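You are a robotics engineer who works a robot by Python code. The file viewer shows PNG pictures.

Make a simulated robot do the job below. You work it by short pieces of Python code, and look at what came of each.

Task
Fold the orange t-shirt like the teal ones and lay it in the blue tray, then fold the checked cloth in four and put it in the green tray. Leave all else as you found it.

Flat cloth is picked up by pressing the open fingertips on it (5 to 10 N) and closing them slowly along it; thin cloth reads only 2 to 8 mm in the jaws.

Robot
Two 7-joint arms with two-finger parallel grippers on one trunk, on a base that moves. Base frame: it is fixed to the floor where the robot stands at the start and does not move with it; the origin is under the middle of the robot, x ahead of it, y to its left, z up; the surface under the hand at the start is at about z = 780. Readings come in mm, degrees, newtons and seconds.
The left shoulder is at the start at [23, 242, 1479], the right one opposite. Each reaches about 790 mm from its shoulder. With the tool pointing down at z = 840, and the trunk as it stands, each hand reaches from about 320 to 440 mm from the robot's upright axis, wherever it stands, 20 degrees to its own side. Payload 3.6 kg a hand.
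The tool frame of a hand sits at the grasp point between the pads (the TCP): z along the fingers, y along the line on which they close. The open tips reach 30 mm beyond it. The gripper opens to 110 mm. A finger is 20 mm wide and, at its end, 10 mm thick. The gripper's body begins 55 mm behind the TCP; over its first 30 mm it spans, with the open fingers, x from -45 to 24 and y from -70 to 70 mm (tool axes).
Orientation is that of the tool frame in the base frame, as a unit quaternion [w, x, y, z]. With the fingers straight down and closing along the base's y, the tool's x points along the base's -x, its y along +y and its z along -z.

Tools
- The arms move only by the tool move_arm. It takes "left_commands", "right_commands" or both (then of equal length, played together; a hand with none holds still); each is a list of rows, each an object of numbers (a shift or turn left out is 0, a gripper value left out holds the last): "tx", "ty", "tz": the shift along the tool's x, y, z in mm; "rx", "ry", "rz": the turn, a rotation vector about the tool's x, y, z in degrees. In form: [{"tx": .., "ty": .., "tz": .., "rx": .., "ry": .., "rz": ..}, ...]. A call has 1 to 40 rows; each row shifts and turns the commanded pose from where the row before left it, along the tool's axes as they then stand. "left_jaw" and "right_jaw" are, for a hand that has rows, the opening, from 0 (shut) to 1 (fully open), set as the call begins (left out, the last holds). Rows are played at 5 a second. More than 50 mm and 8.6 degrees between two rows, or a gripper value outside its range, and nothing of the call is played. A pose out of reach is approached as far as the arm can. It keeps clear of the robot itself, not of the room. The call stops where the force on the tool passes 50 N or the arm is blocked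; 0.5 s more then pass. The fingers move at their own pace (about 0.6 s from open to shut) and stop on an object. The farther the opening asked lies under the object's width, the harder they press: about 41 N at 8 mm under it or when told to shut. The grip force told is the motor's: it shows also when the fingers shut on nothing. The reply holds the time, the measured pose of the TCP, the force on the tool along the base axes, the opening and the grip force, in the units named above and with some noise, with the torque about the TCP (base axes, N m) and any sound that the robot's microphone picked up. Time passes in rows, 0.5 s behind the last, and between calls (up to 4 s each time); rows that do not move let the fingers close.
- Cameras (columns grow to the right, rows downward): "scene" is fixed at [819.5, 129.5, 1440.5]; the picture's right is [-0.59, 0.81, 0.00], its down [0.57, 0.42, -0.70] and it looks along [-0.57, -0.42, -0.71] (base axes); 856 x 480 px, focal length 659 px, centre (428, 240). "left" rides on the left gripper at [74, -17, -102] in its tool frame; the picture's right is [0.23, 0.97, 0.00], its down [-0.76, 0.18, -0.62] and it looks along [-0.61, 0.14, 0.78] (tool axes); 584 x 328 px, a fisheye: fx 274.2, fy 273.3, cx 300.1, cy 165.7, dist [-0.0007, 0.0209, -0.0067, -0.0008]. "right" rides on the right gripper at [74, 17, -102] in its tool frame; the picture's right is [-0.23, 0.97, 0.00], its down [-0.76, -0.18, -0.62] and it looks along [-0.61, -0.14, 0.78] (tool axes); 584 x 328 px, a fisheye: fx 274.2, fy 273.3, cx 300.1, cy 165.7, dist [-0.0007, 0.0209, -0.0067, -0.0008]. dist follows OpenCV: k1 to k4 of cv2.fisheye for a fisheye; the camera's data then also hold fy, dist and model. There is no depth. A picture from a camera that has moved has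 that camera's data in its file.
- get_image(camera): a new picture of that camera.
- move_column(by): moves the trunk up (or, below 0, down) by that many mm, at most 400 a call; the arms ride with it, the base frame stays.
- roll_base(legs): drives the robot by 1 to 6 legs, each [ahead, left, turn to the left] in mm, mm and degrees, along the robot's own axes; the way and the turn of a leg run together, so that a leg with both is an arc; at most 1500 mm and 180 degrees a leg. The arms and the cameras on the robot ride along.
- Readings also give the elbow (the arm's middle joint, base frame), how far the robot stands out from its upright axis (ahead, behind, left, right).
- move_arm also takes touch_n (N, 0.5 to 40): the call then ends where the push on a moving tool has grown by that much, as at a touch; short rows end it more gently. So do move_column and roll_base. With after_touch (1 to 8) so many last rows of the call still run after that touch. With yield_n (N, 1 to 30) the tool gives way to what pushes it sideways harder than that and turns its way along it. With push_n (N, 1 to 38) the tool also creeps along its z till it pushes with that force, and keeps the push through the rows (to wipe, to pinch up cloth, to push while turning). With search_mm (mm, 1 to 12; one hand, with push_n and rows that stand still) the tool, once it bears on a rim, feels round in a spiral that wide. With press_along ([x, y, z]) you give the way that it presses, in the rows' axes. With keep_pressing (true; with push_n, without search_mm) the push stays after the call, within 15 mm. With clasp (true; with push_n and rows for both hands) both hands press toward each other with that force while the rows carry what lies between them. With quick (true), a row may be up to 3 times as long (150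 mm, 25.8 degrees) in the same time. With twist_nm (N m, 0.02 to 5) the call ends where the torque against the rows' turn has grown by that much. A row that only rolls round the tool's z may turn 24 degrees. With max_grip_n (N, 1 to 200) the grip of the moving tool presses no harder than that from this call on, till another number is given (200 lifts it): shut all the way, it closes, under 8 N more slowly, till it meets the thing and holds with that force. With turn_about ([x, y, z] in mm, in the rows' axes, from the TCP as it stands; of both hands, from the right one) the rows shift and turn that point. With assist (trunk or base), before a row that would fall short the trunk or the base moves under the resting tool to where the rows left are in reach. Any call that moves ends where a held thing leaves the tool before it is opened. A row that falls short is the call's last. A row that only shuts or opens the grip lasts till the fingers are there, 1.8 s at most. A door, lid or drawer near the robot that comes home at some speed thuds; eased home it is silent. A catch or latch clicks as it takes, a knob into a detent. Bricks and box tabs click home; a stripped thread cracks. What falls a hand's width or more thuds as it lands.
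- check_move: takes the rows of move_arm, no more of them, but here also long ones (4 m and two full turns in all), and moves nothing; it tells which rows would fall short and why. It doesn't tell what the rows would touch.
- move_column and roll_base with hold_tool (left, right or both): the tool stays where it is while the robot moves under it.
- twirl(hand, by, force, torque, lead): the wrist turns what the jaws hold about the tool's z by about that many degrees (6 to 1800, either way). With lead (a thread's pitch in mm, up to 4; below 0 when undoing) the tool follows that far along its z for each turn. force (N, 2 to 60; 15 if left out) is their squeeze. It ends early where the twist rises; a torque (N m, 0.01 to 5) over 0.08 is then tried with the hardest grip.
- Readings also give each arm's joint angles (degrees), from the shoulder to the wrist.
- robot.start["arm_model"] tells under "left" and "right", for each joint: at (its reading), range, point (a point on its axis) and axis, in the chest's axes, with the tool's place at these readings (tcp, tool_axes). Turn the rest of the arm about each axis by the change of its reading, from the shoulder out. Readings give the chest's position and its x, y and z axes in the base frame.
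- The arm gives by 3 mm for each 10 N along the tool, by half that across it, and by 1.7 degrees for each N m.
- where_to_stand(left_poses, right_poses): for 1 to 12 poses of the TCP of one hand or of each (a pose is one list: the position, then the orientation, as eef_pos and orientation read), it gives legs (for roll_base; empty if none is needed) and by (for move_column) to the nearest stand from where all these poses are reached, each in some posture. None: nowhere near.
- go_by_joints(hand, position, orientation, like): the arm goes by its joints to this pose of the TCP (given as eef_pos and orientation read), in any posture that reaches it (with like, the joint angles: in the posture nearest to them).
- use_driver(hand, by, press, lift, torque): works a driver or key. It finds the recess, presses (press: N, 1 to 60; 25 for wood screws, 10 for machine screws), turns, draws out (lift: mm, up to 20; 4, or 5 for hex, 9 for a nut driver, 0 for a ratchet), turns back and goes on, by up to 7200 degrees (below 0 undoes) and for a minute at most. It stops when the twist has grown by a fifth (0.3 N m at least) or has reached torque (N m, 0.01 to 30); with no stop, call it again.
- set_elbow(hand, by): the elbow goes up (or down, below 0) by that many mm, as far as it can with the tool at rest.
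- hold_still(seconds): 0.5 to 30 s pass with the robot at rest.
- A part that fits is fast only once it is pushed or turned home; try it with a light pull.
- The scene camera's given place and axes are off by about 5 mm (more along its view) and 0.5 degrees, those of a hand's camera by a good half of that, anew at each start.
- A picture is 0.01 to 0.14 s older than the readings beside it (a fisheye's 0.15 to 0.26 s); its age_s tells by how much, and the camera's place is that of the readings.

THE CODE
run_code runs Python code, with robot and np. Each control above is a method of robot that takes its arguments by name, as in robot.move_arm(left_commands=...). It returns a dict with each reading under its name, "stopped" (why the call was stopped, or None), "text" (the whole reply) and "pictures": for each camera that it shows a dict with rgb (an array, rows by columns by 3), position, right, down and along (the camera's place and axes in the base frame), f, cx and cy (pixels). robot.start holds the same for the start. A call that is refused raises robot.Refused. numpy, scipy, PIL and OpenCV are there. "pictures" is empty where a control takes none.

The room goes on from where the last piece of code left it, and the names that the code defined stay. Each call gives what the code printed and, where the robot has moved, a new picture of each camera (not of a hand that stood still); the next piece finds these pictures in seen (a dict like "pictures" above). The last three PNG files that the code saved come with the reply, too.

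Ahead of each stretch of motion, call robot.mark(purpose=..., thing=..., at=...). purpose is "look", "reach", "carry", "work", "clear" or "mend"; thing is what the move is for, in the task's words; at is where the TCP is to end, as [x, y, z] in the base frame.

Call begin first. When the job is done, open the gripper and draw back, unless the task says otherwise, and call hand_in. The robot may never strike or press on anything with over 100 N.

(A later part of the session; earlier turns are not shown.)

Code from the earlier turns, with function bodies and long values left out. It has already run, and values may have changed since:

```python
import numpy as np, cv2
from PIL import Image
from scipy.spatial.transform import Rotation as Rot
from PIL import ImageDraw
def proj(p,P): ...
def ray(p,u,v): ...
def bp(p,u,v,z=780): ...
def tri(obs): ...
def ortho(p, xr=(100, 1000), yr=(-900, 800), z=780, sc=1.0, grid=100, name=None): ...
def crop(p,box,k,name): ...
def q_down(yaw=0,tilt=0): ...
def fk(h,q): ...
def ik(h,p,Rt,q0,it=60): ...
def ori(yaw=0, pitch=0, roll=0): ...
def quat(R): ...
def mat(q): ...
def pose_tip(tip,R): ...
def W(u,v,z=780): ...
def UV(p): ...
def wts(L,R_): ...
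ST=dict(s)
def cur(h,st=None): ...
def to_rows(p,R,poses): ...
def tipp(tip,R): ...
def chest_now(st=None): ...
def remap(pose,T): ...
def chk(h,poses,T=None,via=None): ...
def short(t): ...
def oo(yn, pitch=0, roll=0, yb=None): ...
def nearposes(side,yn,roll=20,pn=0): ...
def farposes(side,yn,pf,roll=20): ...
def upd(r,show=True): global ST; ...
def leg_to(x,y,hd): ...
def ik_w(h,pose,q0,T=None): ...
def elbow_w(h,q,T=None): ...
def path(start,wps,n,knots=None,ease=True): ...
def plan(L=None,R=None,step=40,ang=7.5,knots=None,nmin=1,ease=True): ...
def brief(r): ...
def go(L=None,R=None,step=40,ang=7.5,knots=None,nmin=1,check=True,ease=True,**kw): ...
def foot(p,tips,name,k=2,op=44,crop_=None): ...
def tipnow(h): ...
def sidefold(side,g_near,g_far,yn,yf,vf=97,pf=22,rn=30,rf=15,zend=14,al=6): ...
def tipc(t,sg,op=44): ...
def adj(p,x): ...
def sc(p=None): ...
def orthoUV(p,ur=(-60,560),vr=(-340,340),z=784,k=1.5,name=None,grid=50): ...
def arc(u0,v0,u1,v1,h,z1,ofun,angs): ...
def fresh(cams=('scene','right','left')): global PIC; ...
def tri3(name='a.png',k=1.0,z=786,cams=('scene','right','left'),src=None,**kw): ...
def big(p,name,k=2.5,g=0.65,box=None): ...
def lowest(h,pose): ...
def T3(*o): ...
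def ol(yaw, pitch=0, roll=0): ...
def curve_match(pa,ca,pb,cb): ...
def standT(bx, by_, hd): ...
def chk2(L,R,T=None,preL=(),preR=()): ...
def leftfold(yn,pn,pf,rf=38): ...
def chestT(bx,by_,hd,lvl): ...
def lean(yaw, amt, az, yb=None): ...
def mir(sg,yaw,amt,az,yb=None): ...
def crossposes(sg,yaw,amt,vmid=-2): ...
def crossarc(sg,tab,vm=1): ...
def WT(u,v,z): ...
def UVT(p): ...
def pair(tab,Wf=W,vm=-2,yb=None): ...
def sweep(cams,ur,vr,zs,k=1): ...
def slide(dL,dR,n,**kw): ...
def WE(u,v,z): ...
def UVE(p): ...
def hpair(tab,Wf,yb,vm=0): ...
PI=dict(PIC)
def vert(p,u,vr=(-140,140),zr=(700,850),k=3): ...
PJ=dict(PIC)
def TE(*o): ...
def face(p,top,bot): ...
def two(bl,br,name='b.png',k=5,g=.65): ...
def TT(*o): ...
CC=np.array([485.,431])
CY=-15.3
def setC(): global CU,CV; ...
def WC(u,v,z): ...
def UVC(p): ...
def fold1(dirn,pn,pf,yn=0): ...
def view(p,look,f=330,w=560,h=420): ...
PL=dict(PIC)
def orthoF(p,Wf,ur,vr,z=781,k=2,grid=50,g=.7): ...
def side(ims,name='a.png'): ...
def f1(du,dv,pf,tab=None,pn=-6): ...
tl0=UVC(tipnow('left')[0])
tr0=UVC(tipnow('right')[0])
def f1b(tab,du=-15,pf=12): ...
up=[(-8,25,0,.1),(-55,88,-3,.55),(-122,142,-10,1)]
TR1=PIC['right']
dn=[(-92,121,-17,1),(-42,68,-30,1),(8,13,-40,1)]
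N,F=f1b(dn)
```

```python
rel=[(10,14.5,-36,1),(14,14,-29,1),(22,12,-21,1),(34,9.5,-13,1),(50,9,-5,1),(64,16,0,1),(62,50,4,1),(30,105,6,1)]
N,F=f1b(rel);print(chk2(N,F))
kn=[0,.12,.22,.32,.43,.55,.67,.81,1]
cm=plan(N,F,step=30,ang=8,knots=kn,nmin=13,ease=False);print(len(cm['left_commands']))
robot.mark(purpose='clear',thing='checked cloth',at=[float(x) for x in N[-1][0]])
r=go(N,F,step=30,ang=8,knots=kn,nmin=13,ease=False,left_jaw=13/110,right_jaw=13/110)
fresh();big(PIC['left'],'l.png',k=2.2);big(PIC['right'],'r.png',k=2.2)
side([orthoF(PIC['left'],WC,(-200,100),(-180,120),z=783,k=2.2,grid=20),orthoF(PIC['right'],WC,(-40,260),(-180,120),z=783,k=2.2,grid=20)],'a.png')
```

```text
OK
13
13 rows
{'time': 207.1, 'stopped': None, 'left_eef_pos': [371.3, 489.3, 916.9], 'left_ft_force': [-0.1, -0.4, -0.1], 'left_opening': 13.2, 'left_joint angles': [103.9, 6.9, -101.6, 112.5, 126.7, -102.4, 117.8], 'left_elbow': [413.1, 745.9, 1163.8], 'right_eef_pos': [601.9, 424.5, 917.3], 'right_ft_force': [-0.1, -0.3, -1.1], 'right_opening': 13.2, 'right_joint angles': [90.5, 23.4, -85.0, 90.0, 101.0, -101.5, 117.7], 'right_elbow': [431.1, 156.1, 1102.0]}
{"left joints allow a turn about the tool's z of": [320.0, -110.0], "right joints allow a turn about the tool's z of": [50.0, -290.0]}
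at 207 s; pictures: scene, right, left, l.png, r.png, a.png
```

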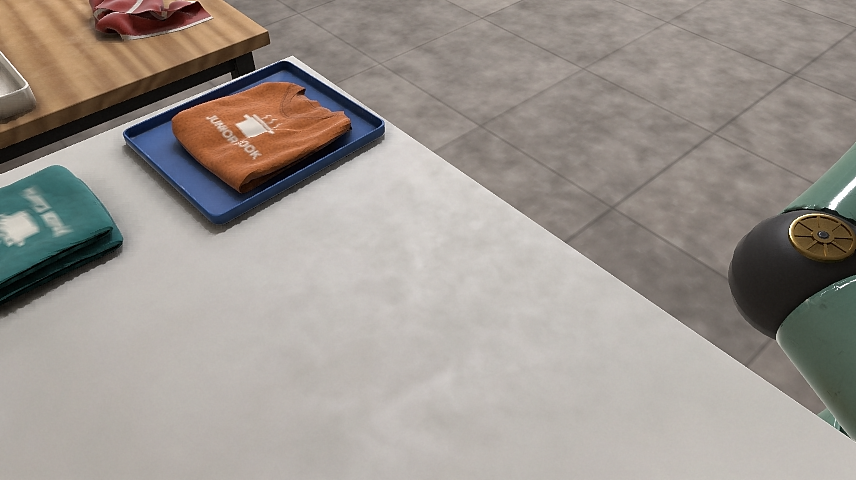

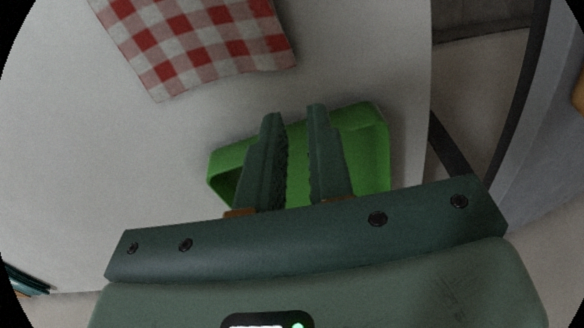

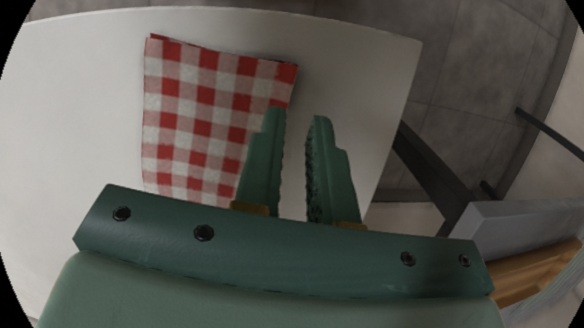

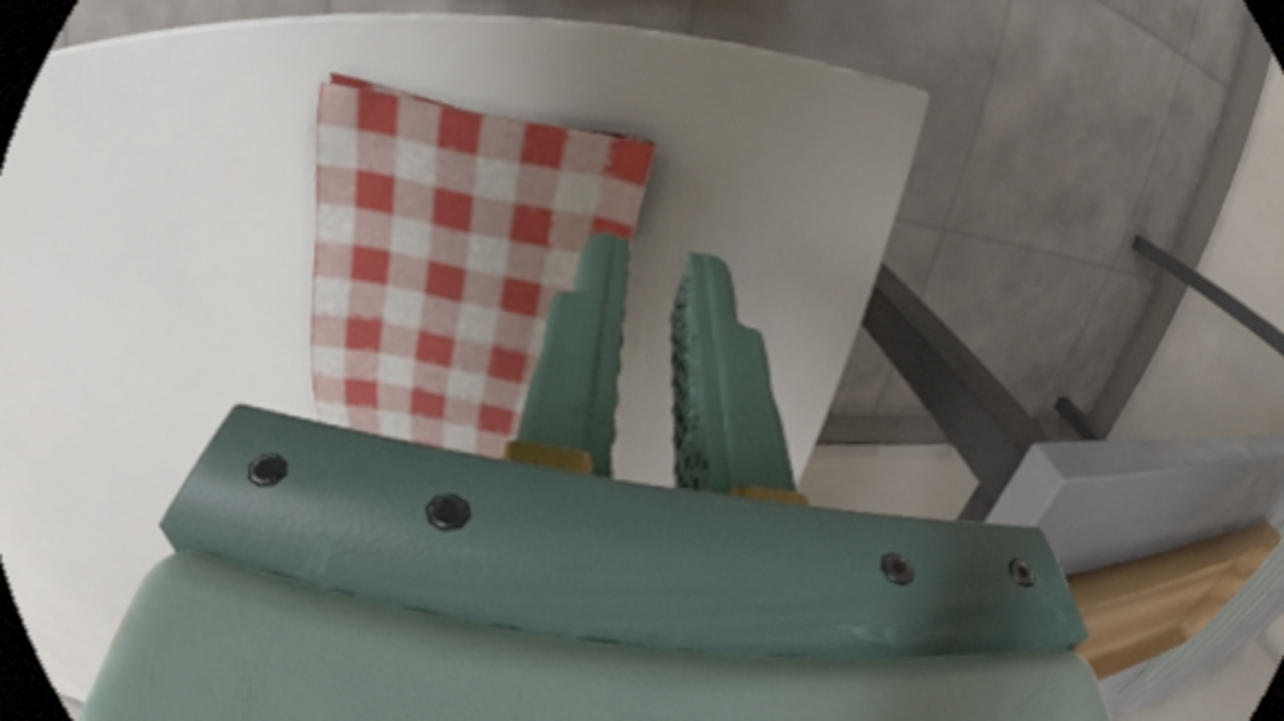

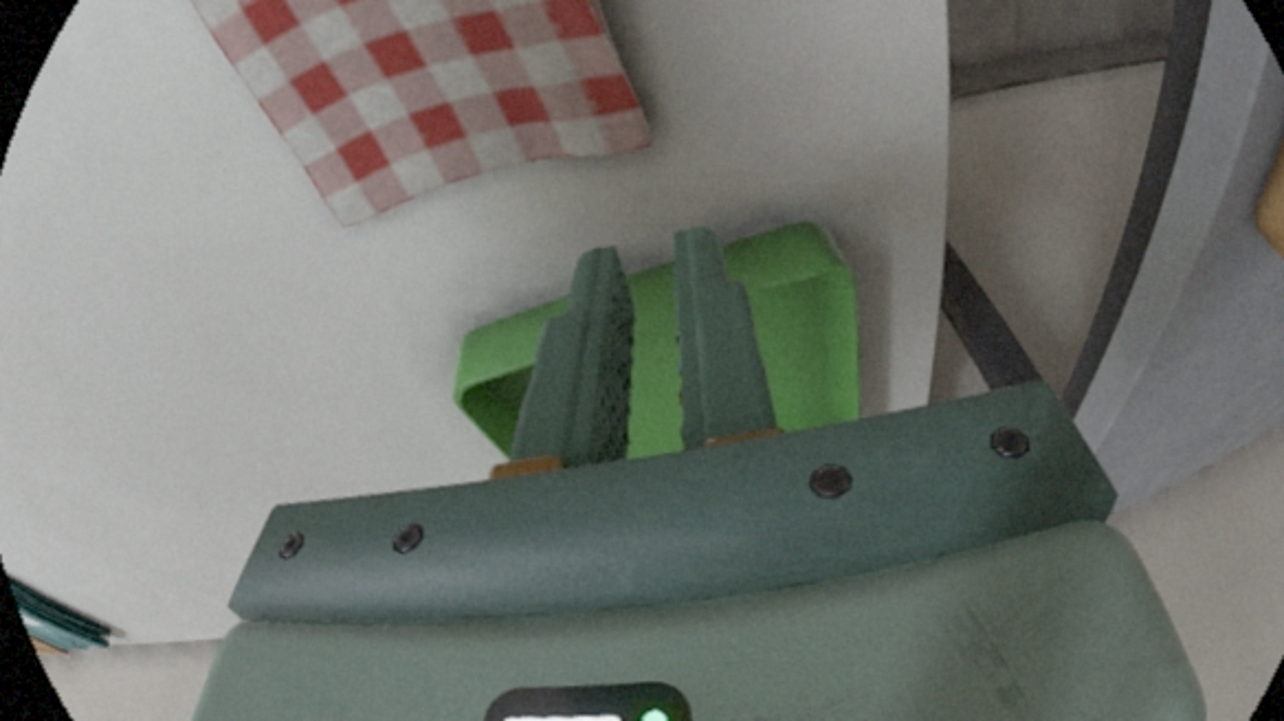

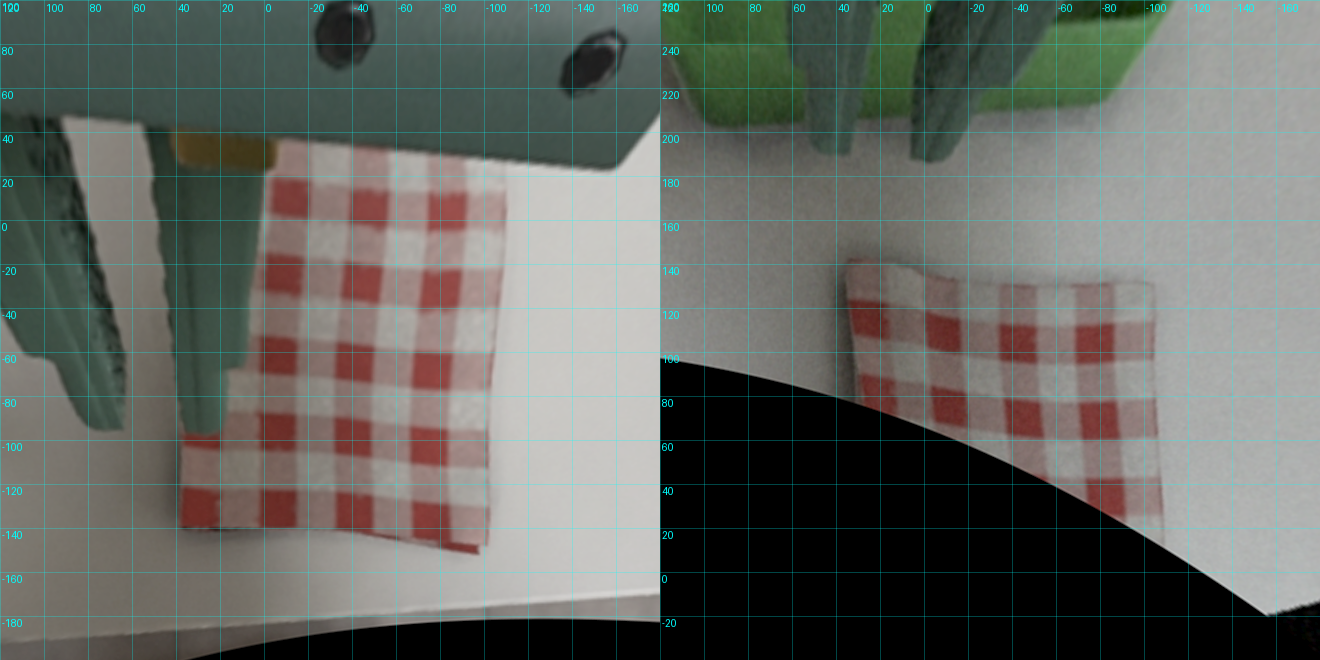

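```python
TR2=PIC['right'];TL2=PIC['left']
names=[]
for k,v in list(globals().items()):
    if isinstance(v,dict):
        if 'rgb' in v: names.append((k,np.round(v['position']).tolist()))
        else:
            for kk,vv in v.items():
                if isinstance(vv,dict) and 'rgb' in vv: names.append((k+'.'+str(kk),np.round(vv['position']).tolist()))
def green(p):
    a=p['rgb'].astype(float);return int(((a[...,1]>1.35*a[...,0])&(a[...,1]>1.6*a[...,2])&(a[...,1]>30)).sum())
for n,pos in names:
    p=globals()[n.split('.')[0]];p=p[n.split('.')[1]] if '.' in n else p
    g=green(p)
    if g>150: print(n,pos,g)
big(TR1,'l.png',k=6,box=(350,70,560,220));big(TR2,'r.png',k=6,box=(190,85,410,220));big(PL['right'],'a.png',k=6,box=(240,75,450,220))
```

```text
seen.right [514.0, 458.0, 1004.0] 7455
P0.right [304.0, -271.0, 1093.0] 1333
RC [304.0, -271.0, 1093.0] 1333
P1.right [328.0, -332.0, 1093.0] 2062
PIC.right [514.0, 458.0, 1004.0] 7385
PB.right [501.0, -141.0, 898.0] 1172
PC.right [344.0, -52.0, 998.0] 1995
PC.left [550.0, 90.0, 961.0] 12768
PD.right [249.0, -76.0, 992.0] 2873
PD.left [489.0, -207.0, 943.0] 2935
PE.right [243.0, -57.0, 978.0] 2076
PE.left [507.0, -209.0, 939.0] 1861
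PF.right [247.0, -290.0, 958.0] 1622
PH.right [219.0, -311.0, 921.0] 955
m [507.0, -209.0, 939.0] 5900
PL.right [496.0, 433.0, 1016.0] 11324
TR1 [482.0, 341.0, 1031.0] 13798
TR2 [514.0, 458.0, 1004.0] 7385
at 207 s; pictures: l.png, r.png, a.png
```

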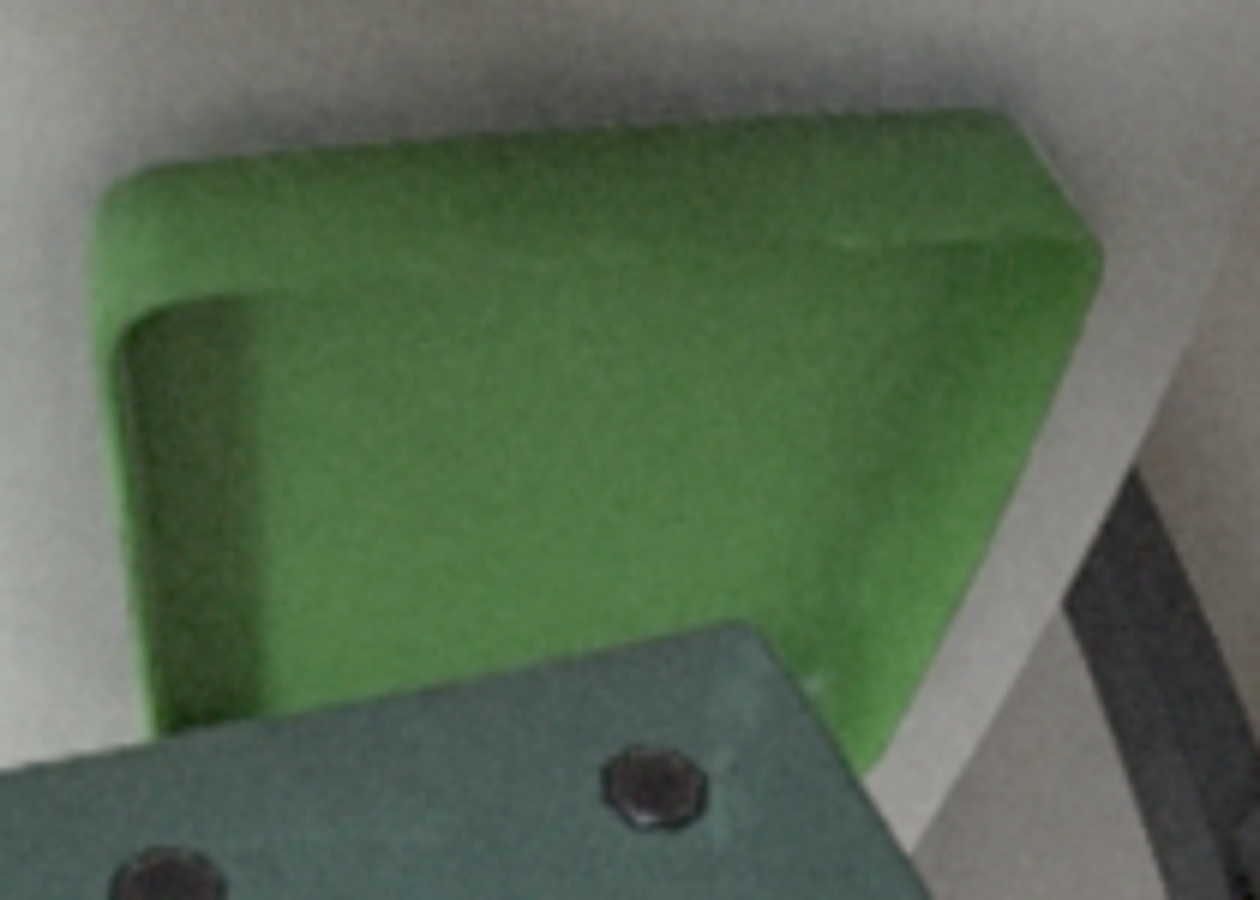

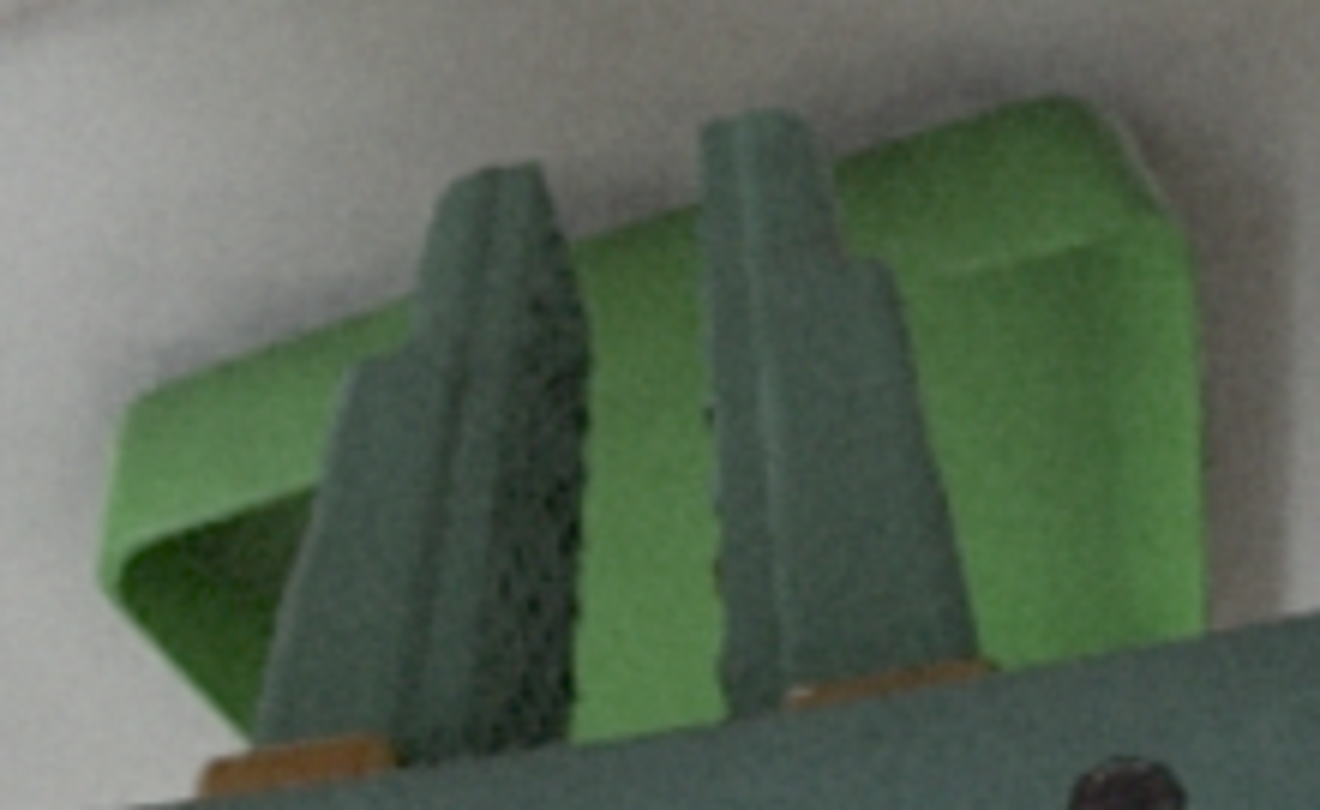

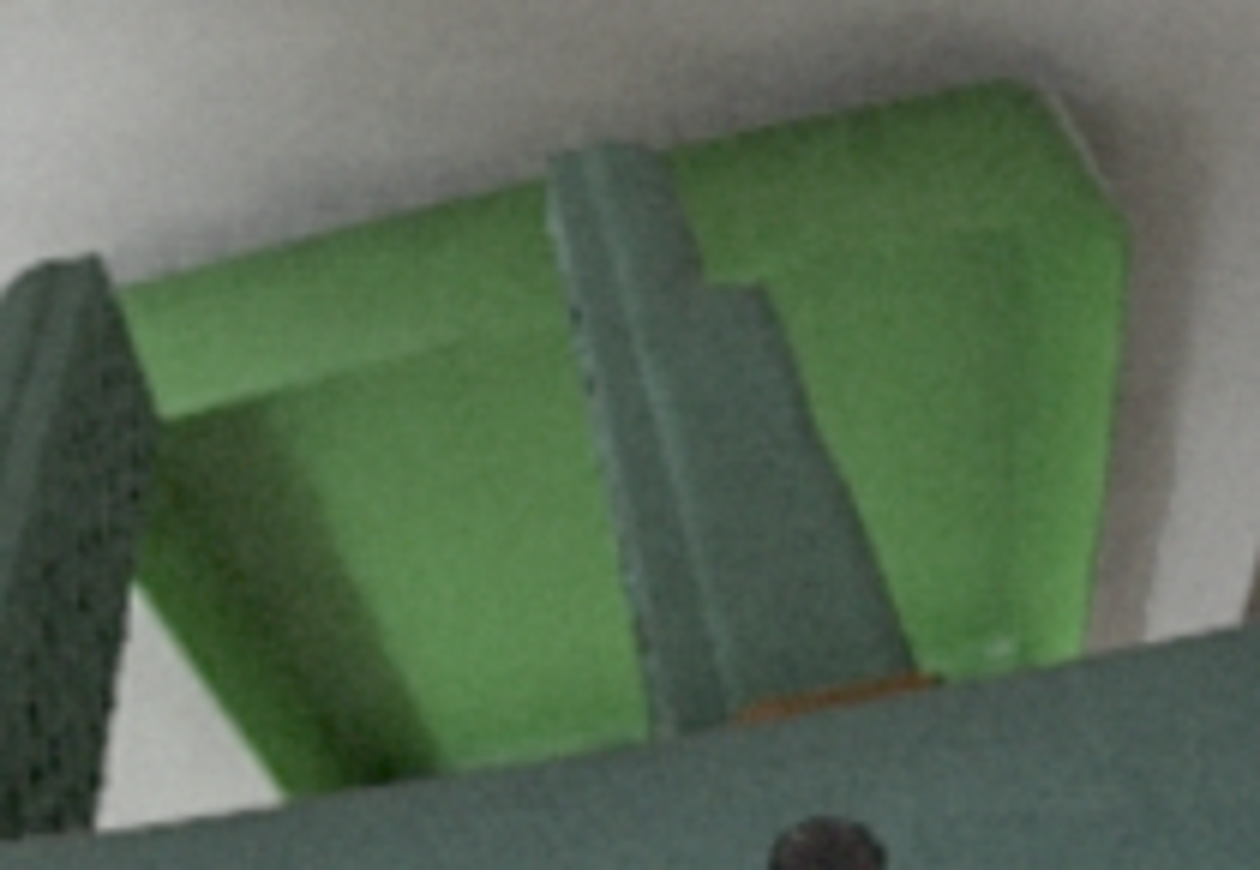

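```python
from scipy.optimize import least_squares
def px(box,x,y,k=6): return (box[0]+x/k-.5,box[1]+y/k-.5)
b1,b2,b3=(350,70),(190,85),(240,75);P3=PL['right']
obs=[]  # (pic, px, edge)
for x,y in [(300,150),(550,128),(900,108)]: obs.append((TR1,px(b1,x,y),'nb'))
for x,y in [(240,293),(880,243)]: obs.append((TR1,px(b1,x,y),'nt'))
for x,y in [(107,420),(125,580),(147,730)]: obs.append((TR1,px(b1,x,y),'rt'))
for x,y in [(1085,330),(1000,520),(890,740)]: obs.append((TR1,px(b1,x,y),'lt'))
for x,y in [(250,350),(400,298),(640,222),(950,122)]: obs.append((TR2,px(b2,x,y),'nb'))
for x,y in [(200,525),(310,487),(1050,252)]: obs.append((TR2,px(b2,x,y),'nt'))
for x,y in [(150,640),(240,740)]: obs.append((TR2,px(b2,x,y),'rt'))
for x,y in [(1198,320),(1205,600)]: obs.append((TR2,px(b2,x,y),'lt'))
for x,y in [(150,282),(500,190),(900,98)]: obs.append((P3,px(b3,x,y),'nb'))
for x,y in [(180,415),(400,358)]: obs.append((P3,px(b3,x,y),'nt'))
for x,y in [(145,595),(280,790)]: obs.append((P3,px(b3,x,y),'rt'))
for x,y in [(1124,300),(1088,630)]: obs.append((P3,px(b3,x,y),'lt'))
def res(q):
    un,vl,vr,th,H,ub=q;c,s_=np.cos(np.radians(th)),np.sin(np.radians(th));out=[]
    for p,(x,y),e in obs:
        w=UVC(bp(p,x,y,781 if e=='nb' else H));a=w[0]*c+w[1]*s_;b=-w[0]*s_+w[1]*c
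        out.append({'nb':a-ub,'nt':a-un,'rt':b-vr,'lt':b-vl}[e])
    return np.array(out)
f=least_squares(res,[210,90,-100,3,820,208]);print(np.round(f.x,1),np.round(f.fun,1))
f2=least_squares(lambda q:np.r_[res(q),3*(q[0]-q[5]+0)],[210,90,-100,3,820,208]);print(np.round(f2.x,1),np.round(f2.fun,1))
for p,(x,y) in [(P3,px(b3,560,745)),(P3,px(b3,380,775)),(P3,px(b3,1000,650)),(TR1,px(b1,812,685)),(TR1,px(b1,200,725))]:
    print(np.round(UVC(bp(p,x,y,785))))
print(UVC(tri([(P3,*px(b3,1000,650)),(TR1,*px(b1,812,685))])[0] if isinstance(tri([(P3,*px(b3,1000,650)),(TR1,*px(b1,812,685))]),tuple) else tri([(P3,*px(b3,1000,650)),(TR1,*px(b1,812,685))])),tri([(P3,*px(b3,1000,650)),(TR1,*px(b1,812,685))]))
```

```text
[ 209.2   94.7 -102.9    3.3  819.3  209.5] [ 1.3  0.9  0.7  1.5  0.9  0.  -0.9 -0.1  1.4  0.4 -0.  -1.3 -1.3 -0.4
 -1.2 -0.1 -0.6 -1.2  1.  -0.   0.1 -0.8  0.7  0.4  0.2  0.1 -0.6  0.1
 -0.1 -0.8 -0.2]
[ 209.4   94.8 -103.     3.3  819.1  209.5] [ 1.3  0.9  0.7  1.4  0.9  0.1 -0.8 -0.   1.4  0.4  0.  -1.3 -1.3 -0.4
 -1.1 -0.1 -0.6 -1.2  0.9 -0.1  0.  -0.9  0.7  0.4  0.2  0.  -0.6  0.1
 -0.1 -0.8 -0.2 -0.1]
[407. -18.]
[407. -70.]
[400. 107.]
[399. 111.]
[404. -68.]
[384.61396881 103.09698246] (array([883.18677206, 428.95369825, 794.48989831]), [np.float64(0.10471862139057624), np.float64(0.10471862139052564)])
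at 207 s; pictures: none, as the robot has not moved
```

```python
GY=CY+3.3;GU=np.array([np.cos(np.radians(GY)),np.sin(np.radians(GY))]);GV=np.array([-GU[1],GU[0]]);GC=CC+308*GU-4*GV
def WG(a,b,z): return np.r_[GC+a*GU+b*GV,z]
def ABG(p): d=np.array(p[:2])-GC;return np.array([d@GU,d@GV])
print(GC,GY,ABG(ST['robot x, y, heading'][:2]))
def sb(sg,pit,out,yb):
    # hands side by side, closing along the heading; fingers point ahead by pit, bodies lean outward by out
    return (Rot.from_euler('z',yb,degrees=True)*Rot.from_euler('y',-pit,degrees=True)*Rot.from_euler('x',-sg*out,degrees=True)).as_matrix()@ori(-sg*90)
print(np.round(sb(1,0,10,0),2));print(np.round(mir(1,-90,10,90,0),2));print(np.round(sb(1,30,0,0),2))
MY=CY-4.5  # heading of the strip's middle line normal
MU=np.array([np.cos(np.radians(MY)),np.sin(np.radians(MY))]);MV=np.array([-MU[1],MU[0]]);MC=WC(-0.3,-38,0)[:2]
def WM(a,b,z): return np.r_[MC+a*MU+b*MV,z]
print(UVC(WM(0,50,0)),UVC(WM(0,-50,0)))
def pp(Wf,yb,tab,hw=50,out=10):
    return [[tipp(Wf(a,sg*hw,z),sb(sg,pit,out,yb)) for a,z,pit in tab] for sg in(1,-1)]
for hw,out in [(50,6),(50,10),(50,14),(54,8),(46,14)]:
    L,R=pp(WM,MY,[(0,860,0),(0,783,0)],hw,out)
    preL=[tipp(WC(-70,60,890),oo(-45,-3,-4,CY))];preR=[tipp(WC(80,-70,890),oo(45,6,6,CY))]
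    print(hw,out,chk2(L,R,None,preL,preR))
```

```text
[785.43781426 363.05060883] -12.0 [-758.30119133  -47.65159331]
[[-0.    1.    0.  ]
 [ 0.98  0.   -0.17]
 [-0.17 -0.   -0.98]]
[[-0.    1.   -0.  ]
 [ 0.98  0.   -0.17]
 [-0.17 -0.   -0.98]]
[[-0.    0.87  0.5 ]
 [ 1.    0.   -0.  ]
 [-0.    0.5  -0.87]]
[ 3.62295479 11.84586669] [ -4.22295479 -87.84586669]
50 6 OK
50 10 OK
50 14 OK
54 8 OK
46 14 OK
at 207 s; pictures: scene
```

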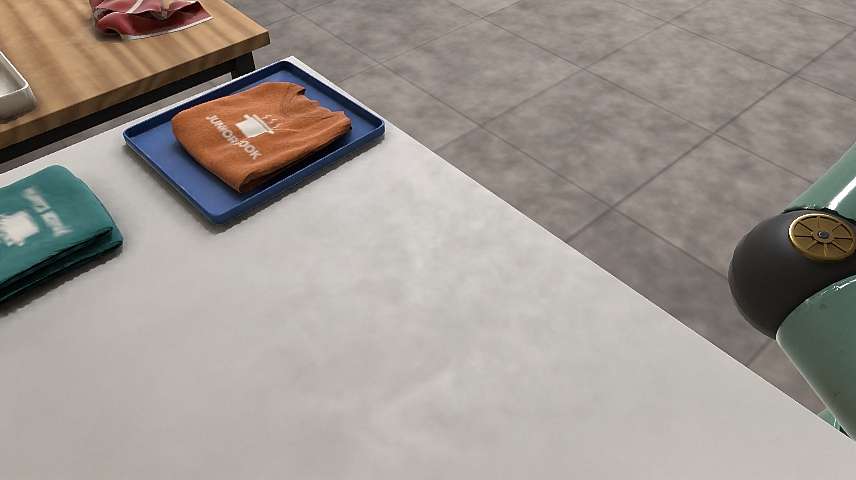

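```python
L0,R0=pp(WM,MY,[(0,860,0),(0,783,0),(0,930,8)],50,10)
lay=[(-60,970,25),(72,925,32),(62,905,33),(17,853,35),(-32,798,35),(-60,794,15),(-58,860,12)]
La,Ra=pp(WG,GY,lay,50,10)
for gap,b,hd in [(257,-47,3.5),(200,-20,-8),(180,0,-12),(160,0,-12),(160,-30,-9),(140,0,-12)]:
    x,y,_=WG(-501-gap,b,0);T=standT(x,y,hd)
    print(gap,b,hd,np.round([x,y]),chk2(La,Ra,T,preL+L0,preR+R0))
q=lambda ps:[[float(x) for x in p]+[float(x) for x in np.roll(Rot.from_matrix(R_).as_quat(),1)] for p,R_ in ps]
print(robot.where_to_stand(left_poses=q(La),right_poses=q(Ra))['text'])
```

```text
257 -47 3.5 [ 34. 475.] l r6 (1 is at the shoulder) 135.0
200 -20 -8 [ 96. 489.] l r6 the arm is stretched 7.0
180 0 -12 [119. 505.] OK
160 0 -12 [139. 500.] OK
160 -30 -9 [133. 471.] OK
140 0 -12 [158. 496.] OK
legs: None
by: None
at 207 s; pictures: scene
```

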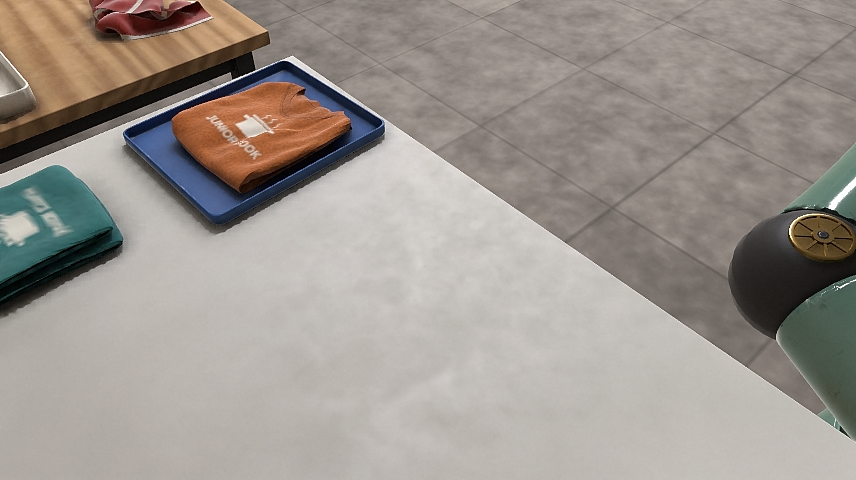

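```python
ims=[]
for n in ['P0','P1','PB','PC','PD','PE','PF','PH']:
    for h in('left','right'):
        p=globals()[n].get(h)
        if p is None: continue
        im=Image.fromarray((((p['rgb']/255.)**.65)*255).astype(np.uint8));ImageDraw.Draw(im).text((250,5),f"{n}.{h} {np.round(p['position'])}",fill='yellow');ims.append(im)
print(len(ims))
for j,nm in enumerate(['l.png','r.png']):
    sub=ims[j*9:(j+1)*9]
    if not sub: break
    o=Image.new('RGB',(584*3,328*3))
    for i,im in enumerate(sub): o.paste(im,(584*(i%3),328*(i//3)))
    o.save(nm)
print(robot.start['pictures'].keys())
st=robot.start['pictures'];side([Image.fromarray((((st[h]['rgb']/255.)**.65)*255).astype(np.uint8)).resize((876,492)) for h in('left','right')],'a.png')
```

```text
16
dict_keys(['scene', 'right', 'left'])
at 207 s; pictures: l.png, r.png, a.png
```

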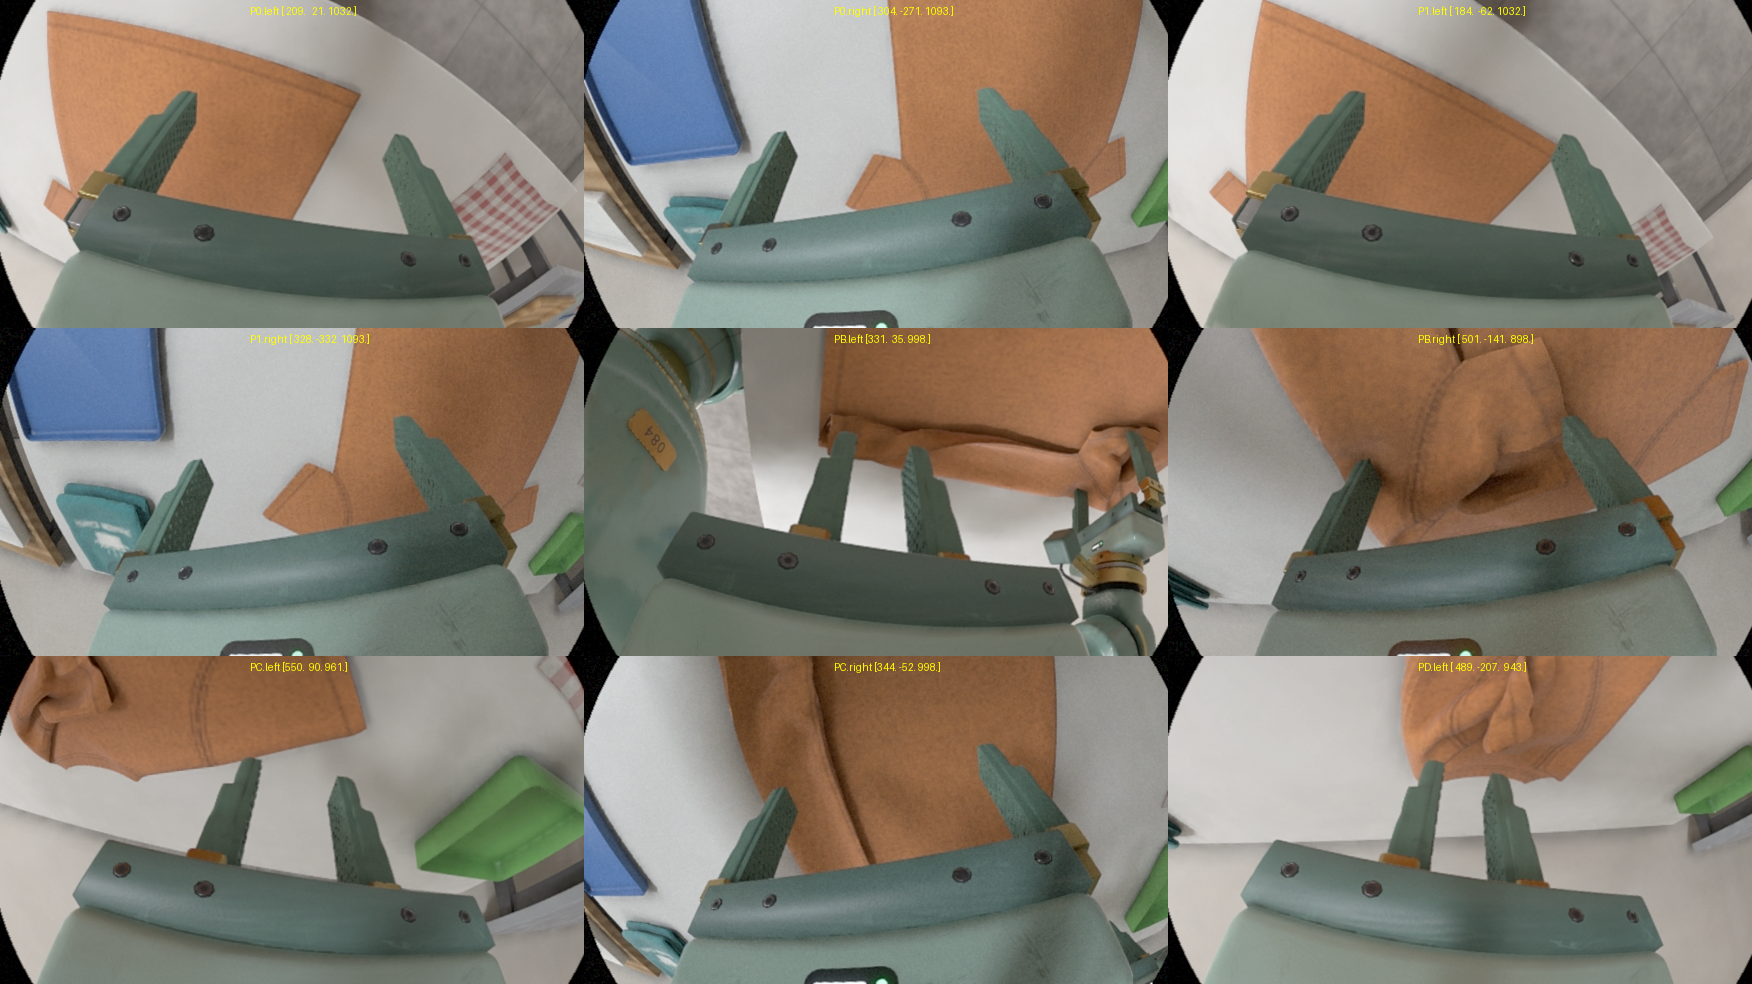

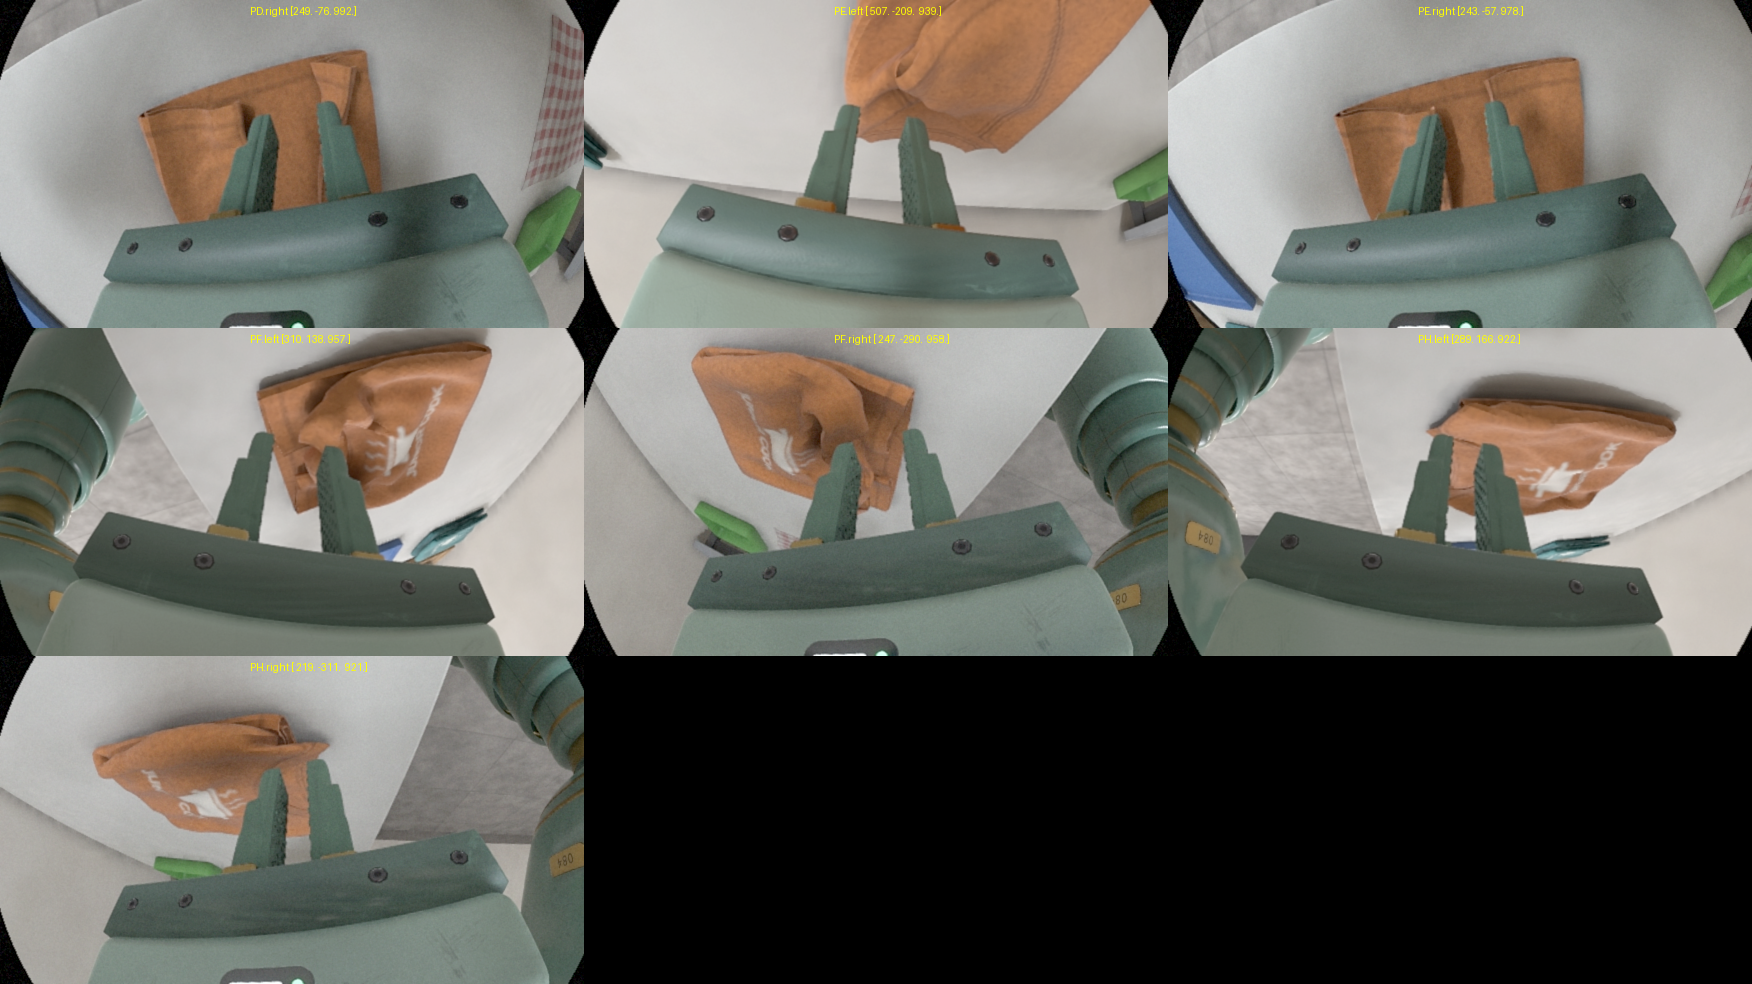

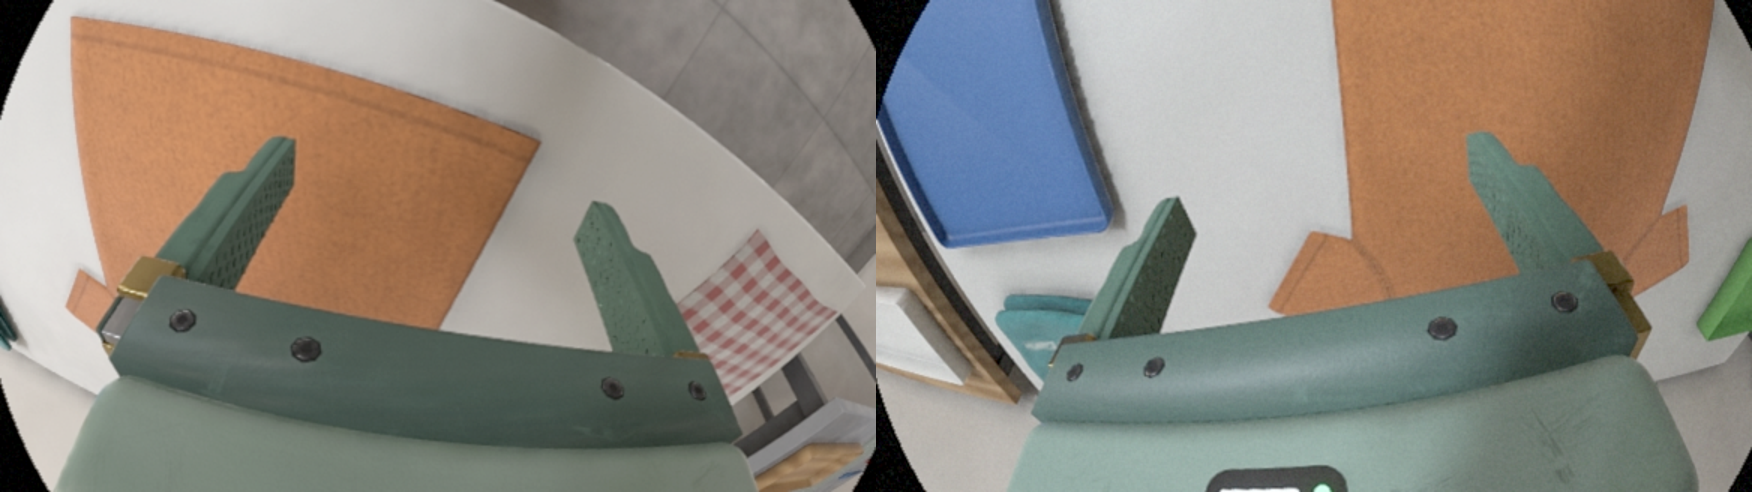

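```python
print([(n,pos) for n,pos in names if pos[2]<900])
def vcam(h,pose):
    p=PIC[h];p0,R0=cur(h);M=pose[1]@R0.T;q=dict(p)
    q['position']=pose[0]+M@(np.array(p['position'])-p0)
    for k in('right','down','along'): q[k]=M@np.array(p[k])
    return q
c1=vcam('left',(np.array([371.8,490.5,817.6]),oo(0,-6,-40,CY)));c2=vcam('left',(np.array([333.5,350.2,949.5]),oo(0,-6,-10,CY)))
bx,by_,hd=ST['robot x, y, heading'];Rb=Rot.from_euler('z',-hd,degrees=True).as_matrix()
loc=lambda P:np.round(Rb@(np.array(P)-[bx,by_,0]))
for z in(50,120,200,260):
    print(z,[loc(bp(c1,x/2.2,y/2.2,z))[:2].tolist() for x,y in[(815,5),(835,38),(880,60),(900,62),(1000,77),(1100,77),(1160,66),(1200,45),(1205,5)]])
    print('  ',[loc(bp(c2,x/2.2,y/2.2,z))[:2].tolist() for x,y in[(665,0),(710,13),(830,25),(940,18),(975,0)]])
print(robot.start['text'])
```

```text
[('Rc_', [-34.0, -176.0, 770.0]), ('Lc_', [31.0, 124.0, 769.0]), ('PB.right', [501.0, -141.0, 898.0]), ('PI.right', [-34.0, -176.0, 770.0]), ('PI.left', [31.0, 124.0, 769.0]), ('PJ.right', [54.0, -193.0, 760.0]), ('PJ.left', [122.0, 105.0, 755.0])]
50 [[77.0, -292.0], [131.0, -262.0], [167.0, -193.0], [170.0, -164.0], [187.0, -22.0], [175.0, 115.0], [151.0, 196.0], [116.0, 252.0], [62.0, 261.0]]
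   [[144.0, -252.0], [172.0, -182.0], [199.0, 7.0], [182.0, 189.0], [148.0, 251.0]]
120 [[95.0, -263.0], [145.0, -235.0], [177.0, -172.0], [180.0, -145.0], [196.0, -14.0], [185.0, 111.0], [163.0, 186.0], [131.0, 237.0], [81.0, 246.0]]
   [[150.0, -243.0], [176.0, -178.0], [202.0, -2.0], [186.0, 168.0], [154.0, 225.0]]
200 [[116.0, -229.0], [160.0, -204.0], [189.0, -148.0], [192.0, -123.0], [206.0, -6.0], [197.0, 107.0], [177.0, 174.0], [148.0, 220.0], [103.0, 228.0]]
   [[157.0, -232.0], [181.0, -173.0], [204.0, -12.0], [190.0, 143.0], [160.0, 196.0]]
260 [[131.0, -204.0], [172.0, -181.0], [199.0, -129.0], [201.0, -107.0], [214.0, 1.0], [205.0, 104.0], [187.0, 165.0], [160.0, 208.0], [119.0, 215.0]]
   [[162.0, -224.0], [185.0, -169.0], [206.0, -20.0], [193.0, 125.0], [165.0, 174.0]]
time: 0.0
left_eef_pos: [281.5, 38.9, 929.1]
left_orientation: [-0.004, -0.003, 1.0, 0.002]
left_ft_force: [0.0, 0.0, 0.0]
left_torque: [0.0, 0.0, 0.0]
left_opening: 110.0
left_grip_force: 0.1
left_joint angles: [3.8, -0.4, -40.1, 83.2, 34.8, -104.5, 73.1]
left_elbow: [63.0, 221.0, 1169.0]
right_eef_pos: [377.8, -289.4, 989.8]
right_orientation: [-0.002, 0.004, 1.0, 0.0]
right_ft_force: [0.0, 0.0, 0.0]
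right_torque: [0.0, 0.0, 0.0]
right_opening: 110.0
right_grip_force: 0.1
right_joint angles: [9.3, -6.5, 15.8, 89.8, 130.7, 119.4, 124.1]
right_elbow: [98.0, -214.0, 1175.9]
trunk travel left (down, up): [-592.0, 171.0]
robot x, y, heading: [-1.8, -0.2, -0.1]
stands out: [440.0, 270.0, 310.0, 360.0]
chest position: [3.2, -0.0, 1478.8]
chest axes: [[1.0, 0.0, -0.0082], [0.0, 1.0, 0.0001], [0.0082, -0.0001, 1.0]]
at 207 s; pictures: none, as the robot has not moved
```

```python
o=Image.new('RGB',(1752,984))
for i,p in enumerate([PI['right'],PI['left'],PJ['right'],PJ['left']]):
    im=Image.fromarray((((p['rgb']/255.)**.6)*255).astype(np.uint8)).resize((876,492),Image.BICUBIC);d=ImageDraw.Draw(im)
    if np.dot(np.array([334,630,400])-p['position'],p['along'])>0:
        d.line([tuple(x) for x in (proj(p,np.array([[334,630,z] for z in range(0,781,60)],float))+.5)*1.5],fill='red')
    o.paste(im,(876*(i%2),492*(i//2)))
o.save('a.png')
for pa in(34,40):
  lay=[(-60,970,25),(72,925,pa),(62,905,pa),(17,853,pa),(-32,798,35),(-60,794,15),(-58,860,12)]
  La,Ra=pp(WG,GY,lay,50,10)
  for gap,b,hd in [(200,-30,-10),(190,-30,-10),(190,-45,-9)]:
    x,y,_=WG(-501-gap,b,0);T=standT(x,y,hd)
    print(pa,gap,b,hd,np.round([x,y]),chk2(La,Ra,T,preL+L0,preR+R0))
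```

```text
34 200 -30 -10 [ 94. 479.] OK
34 190 -30 -10 [103. 477.] OK
34 190 -45 -9 [100. 463.] OK
40 200 -30 -10 [ 94. 479.] OK
40 190 -30 -10 [103. 477.] OK
40 190 -45 -9 [100. 463.] OK
at 207 s; pictures: scene, a.png
```

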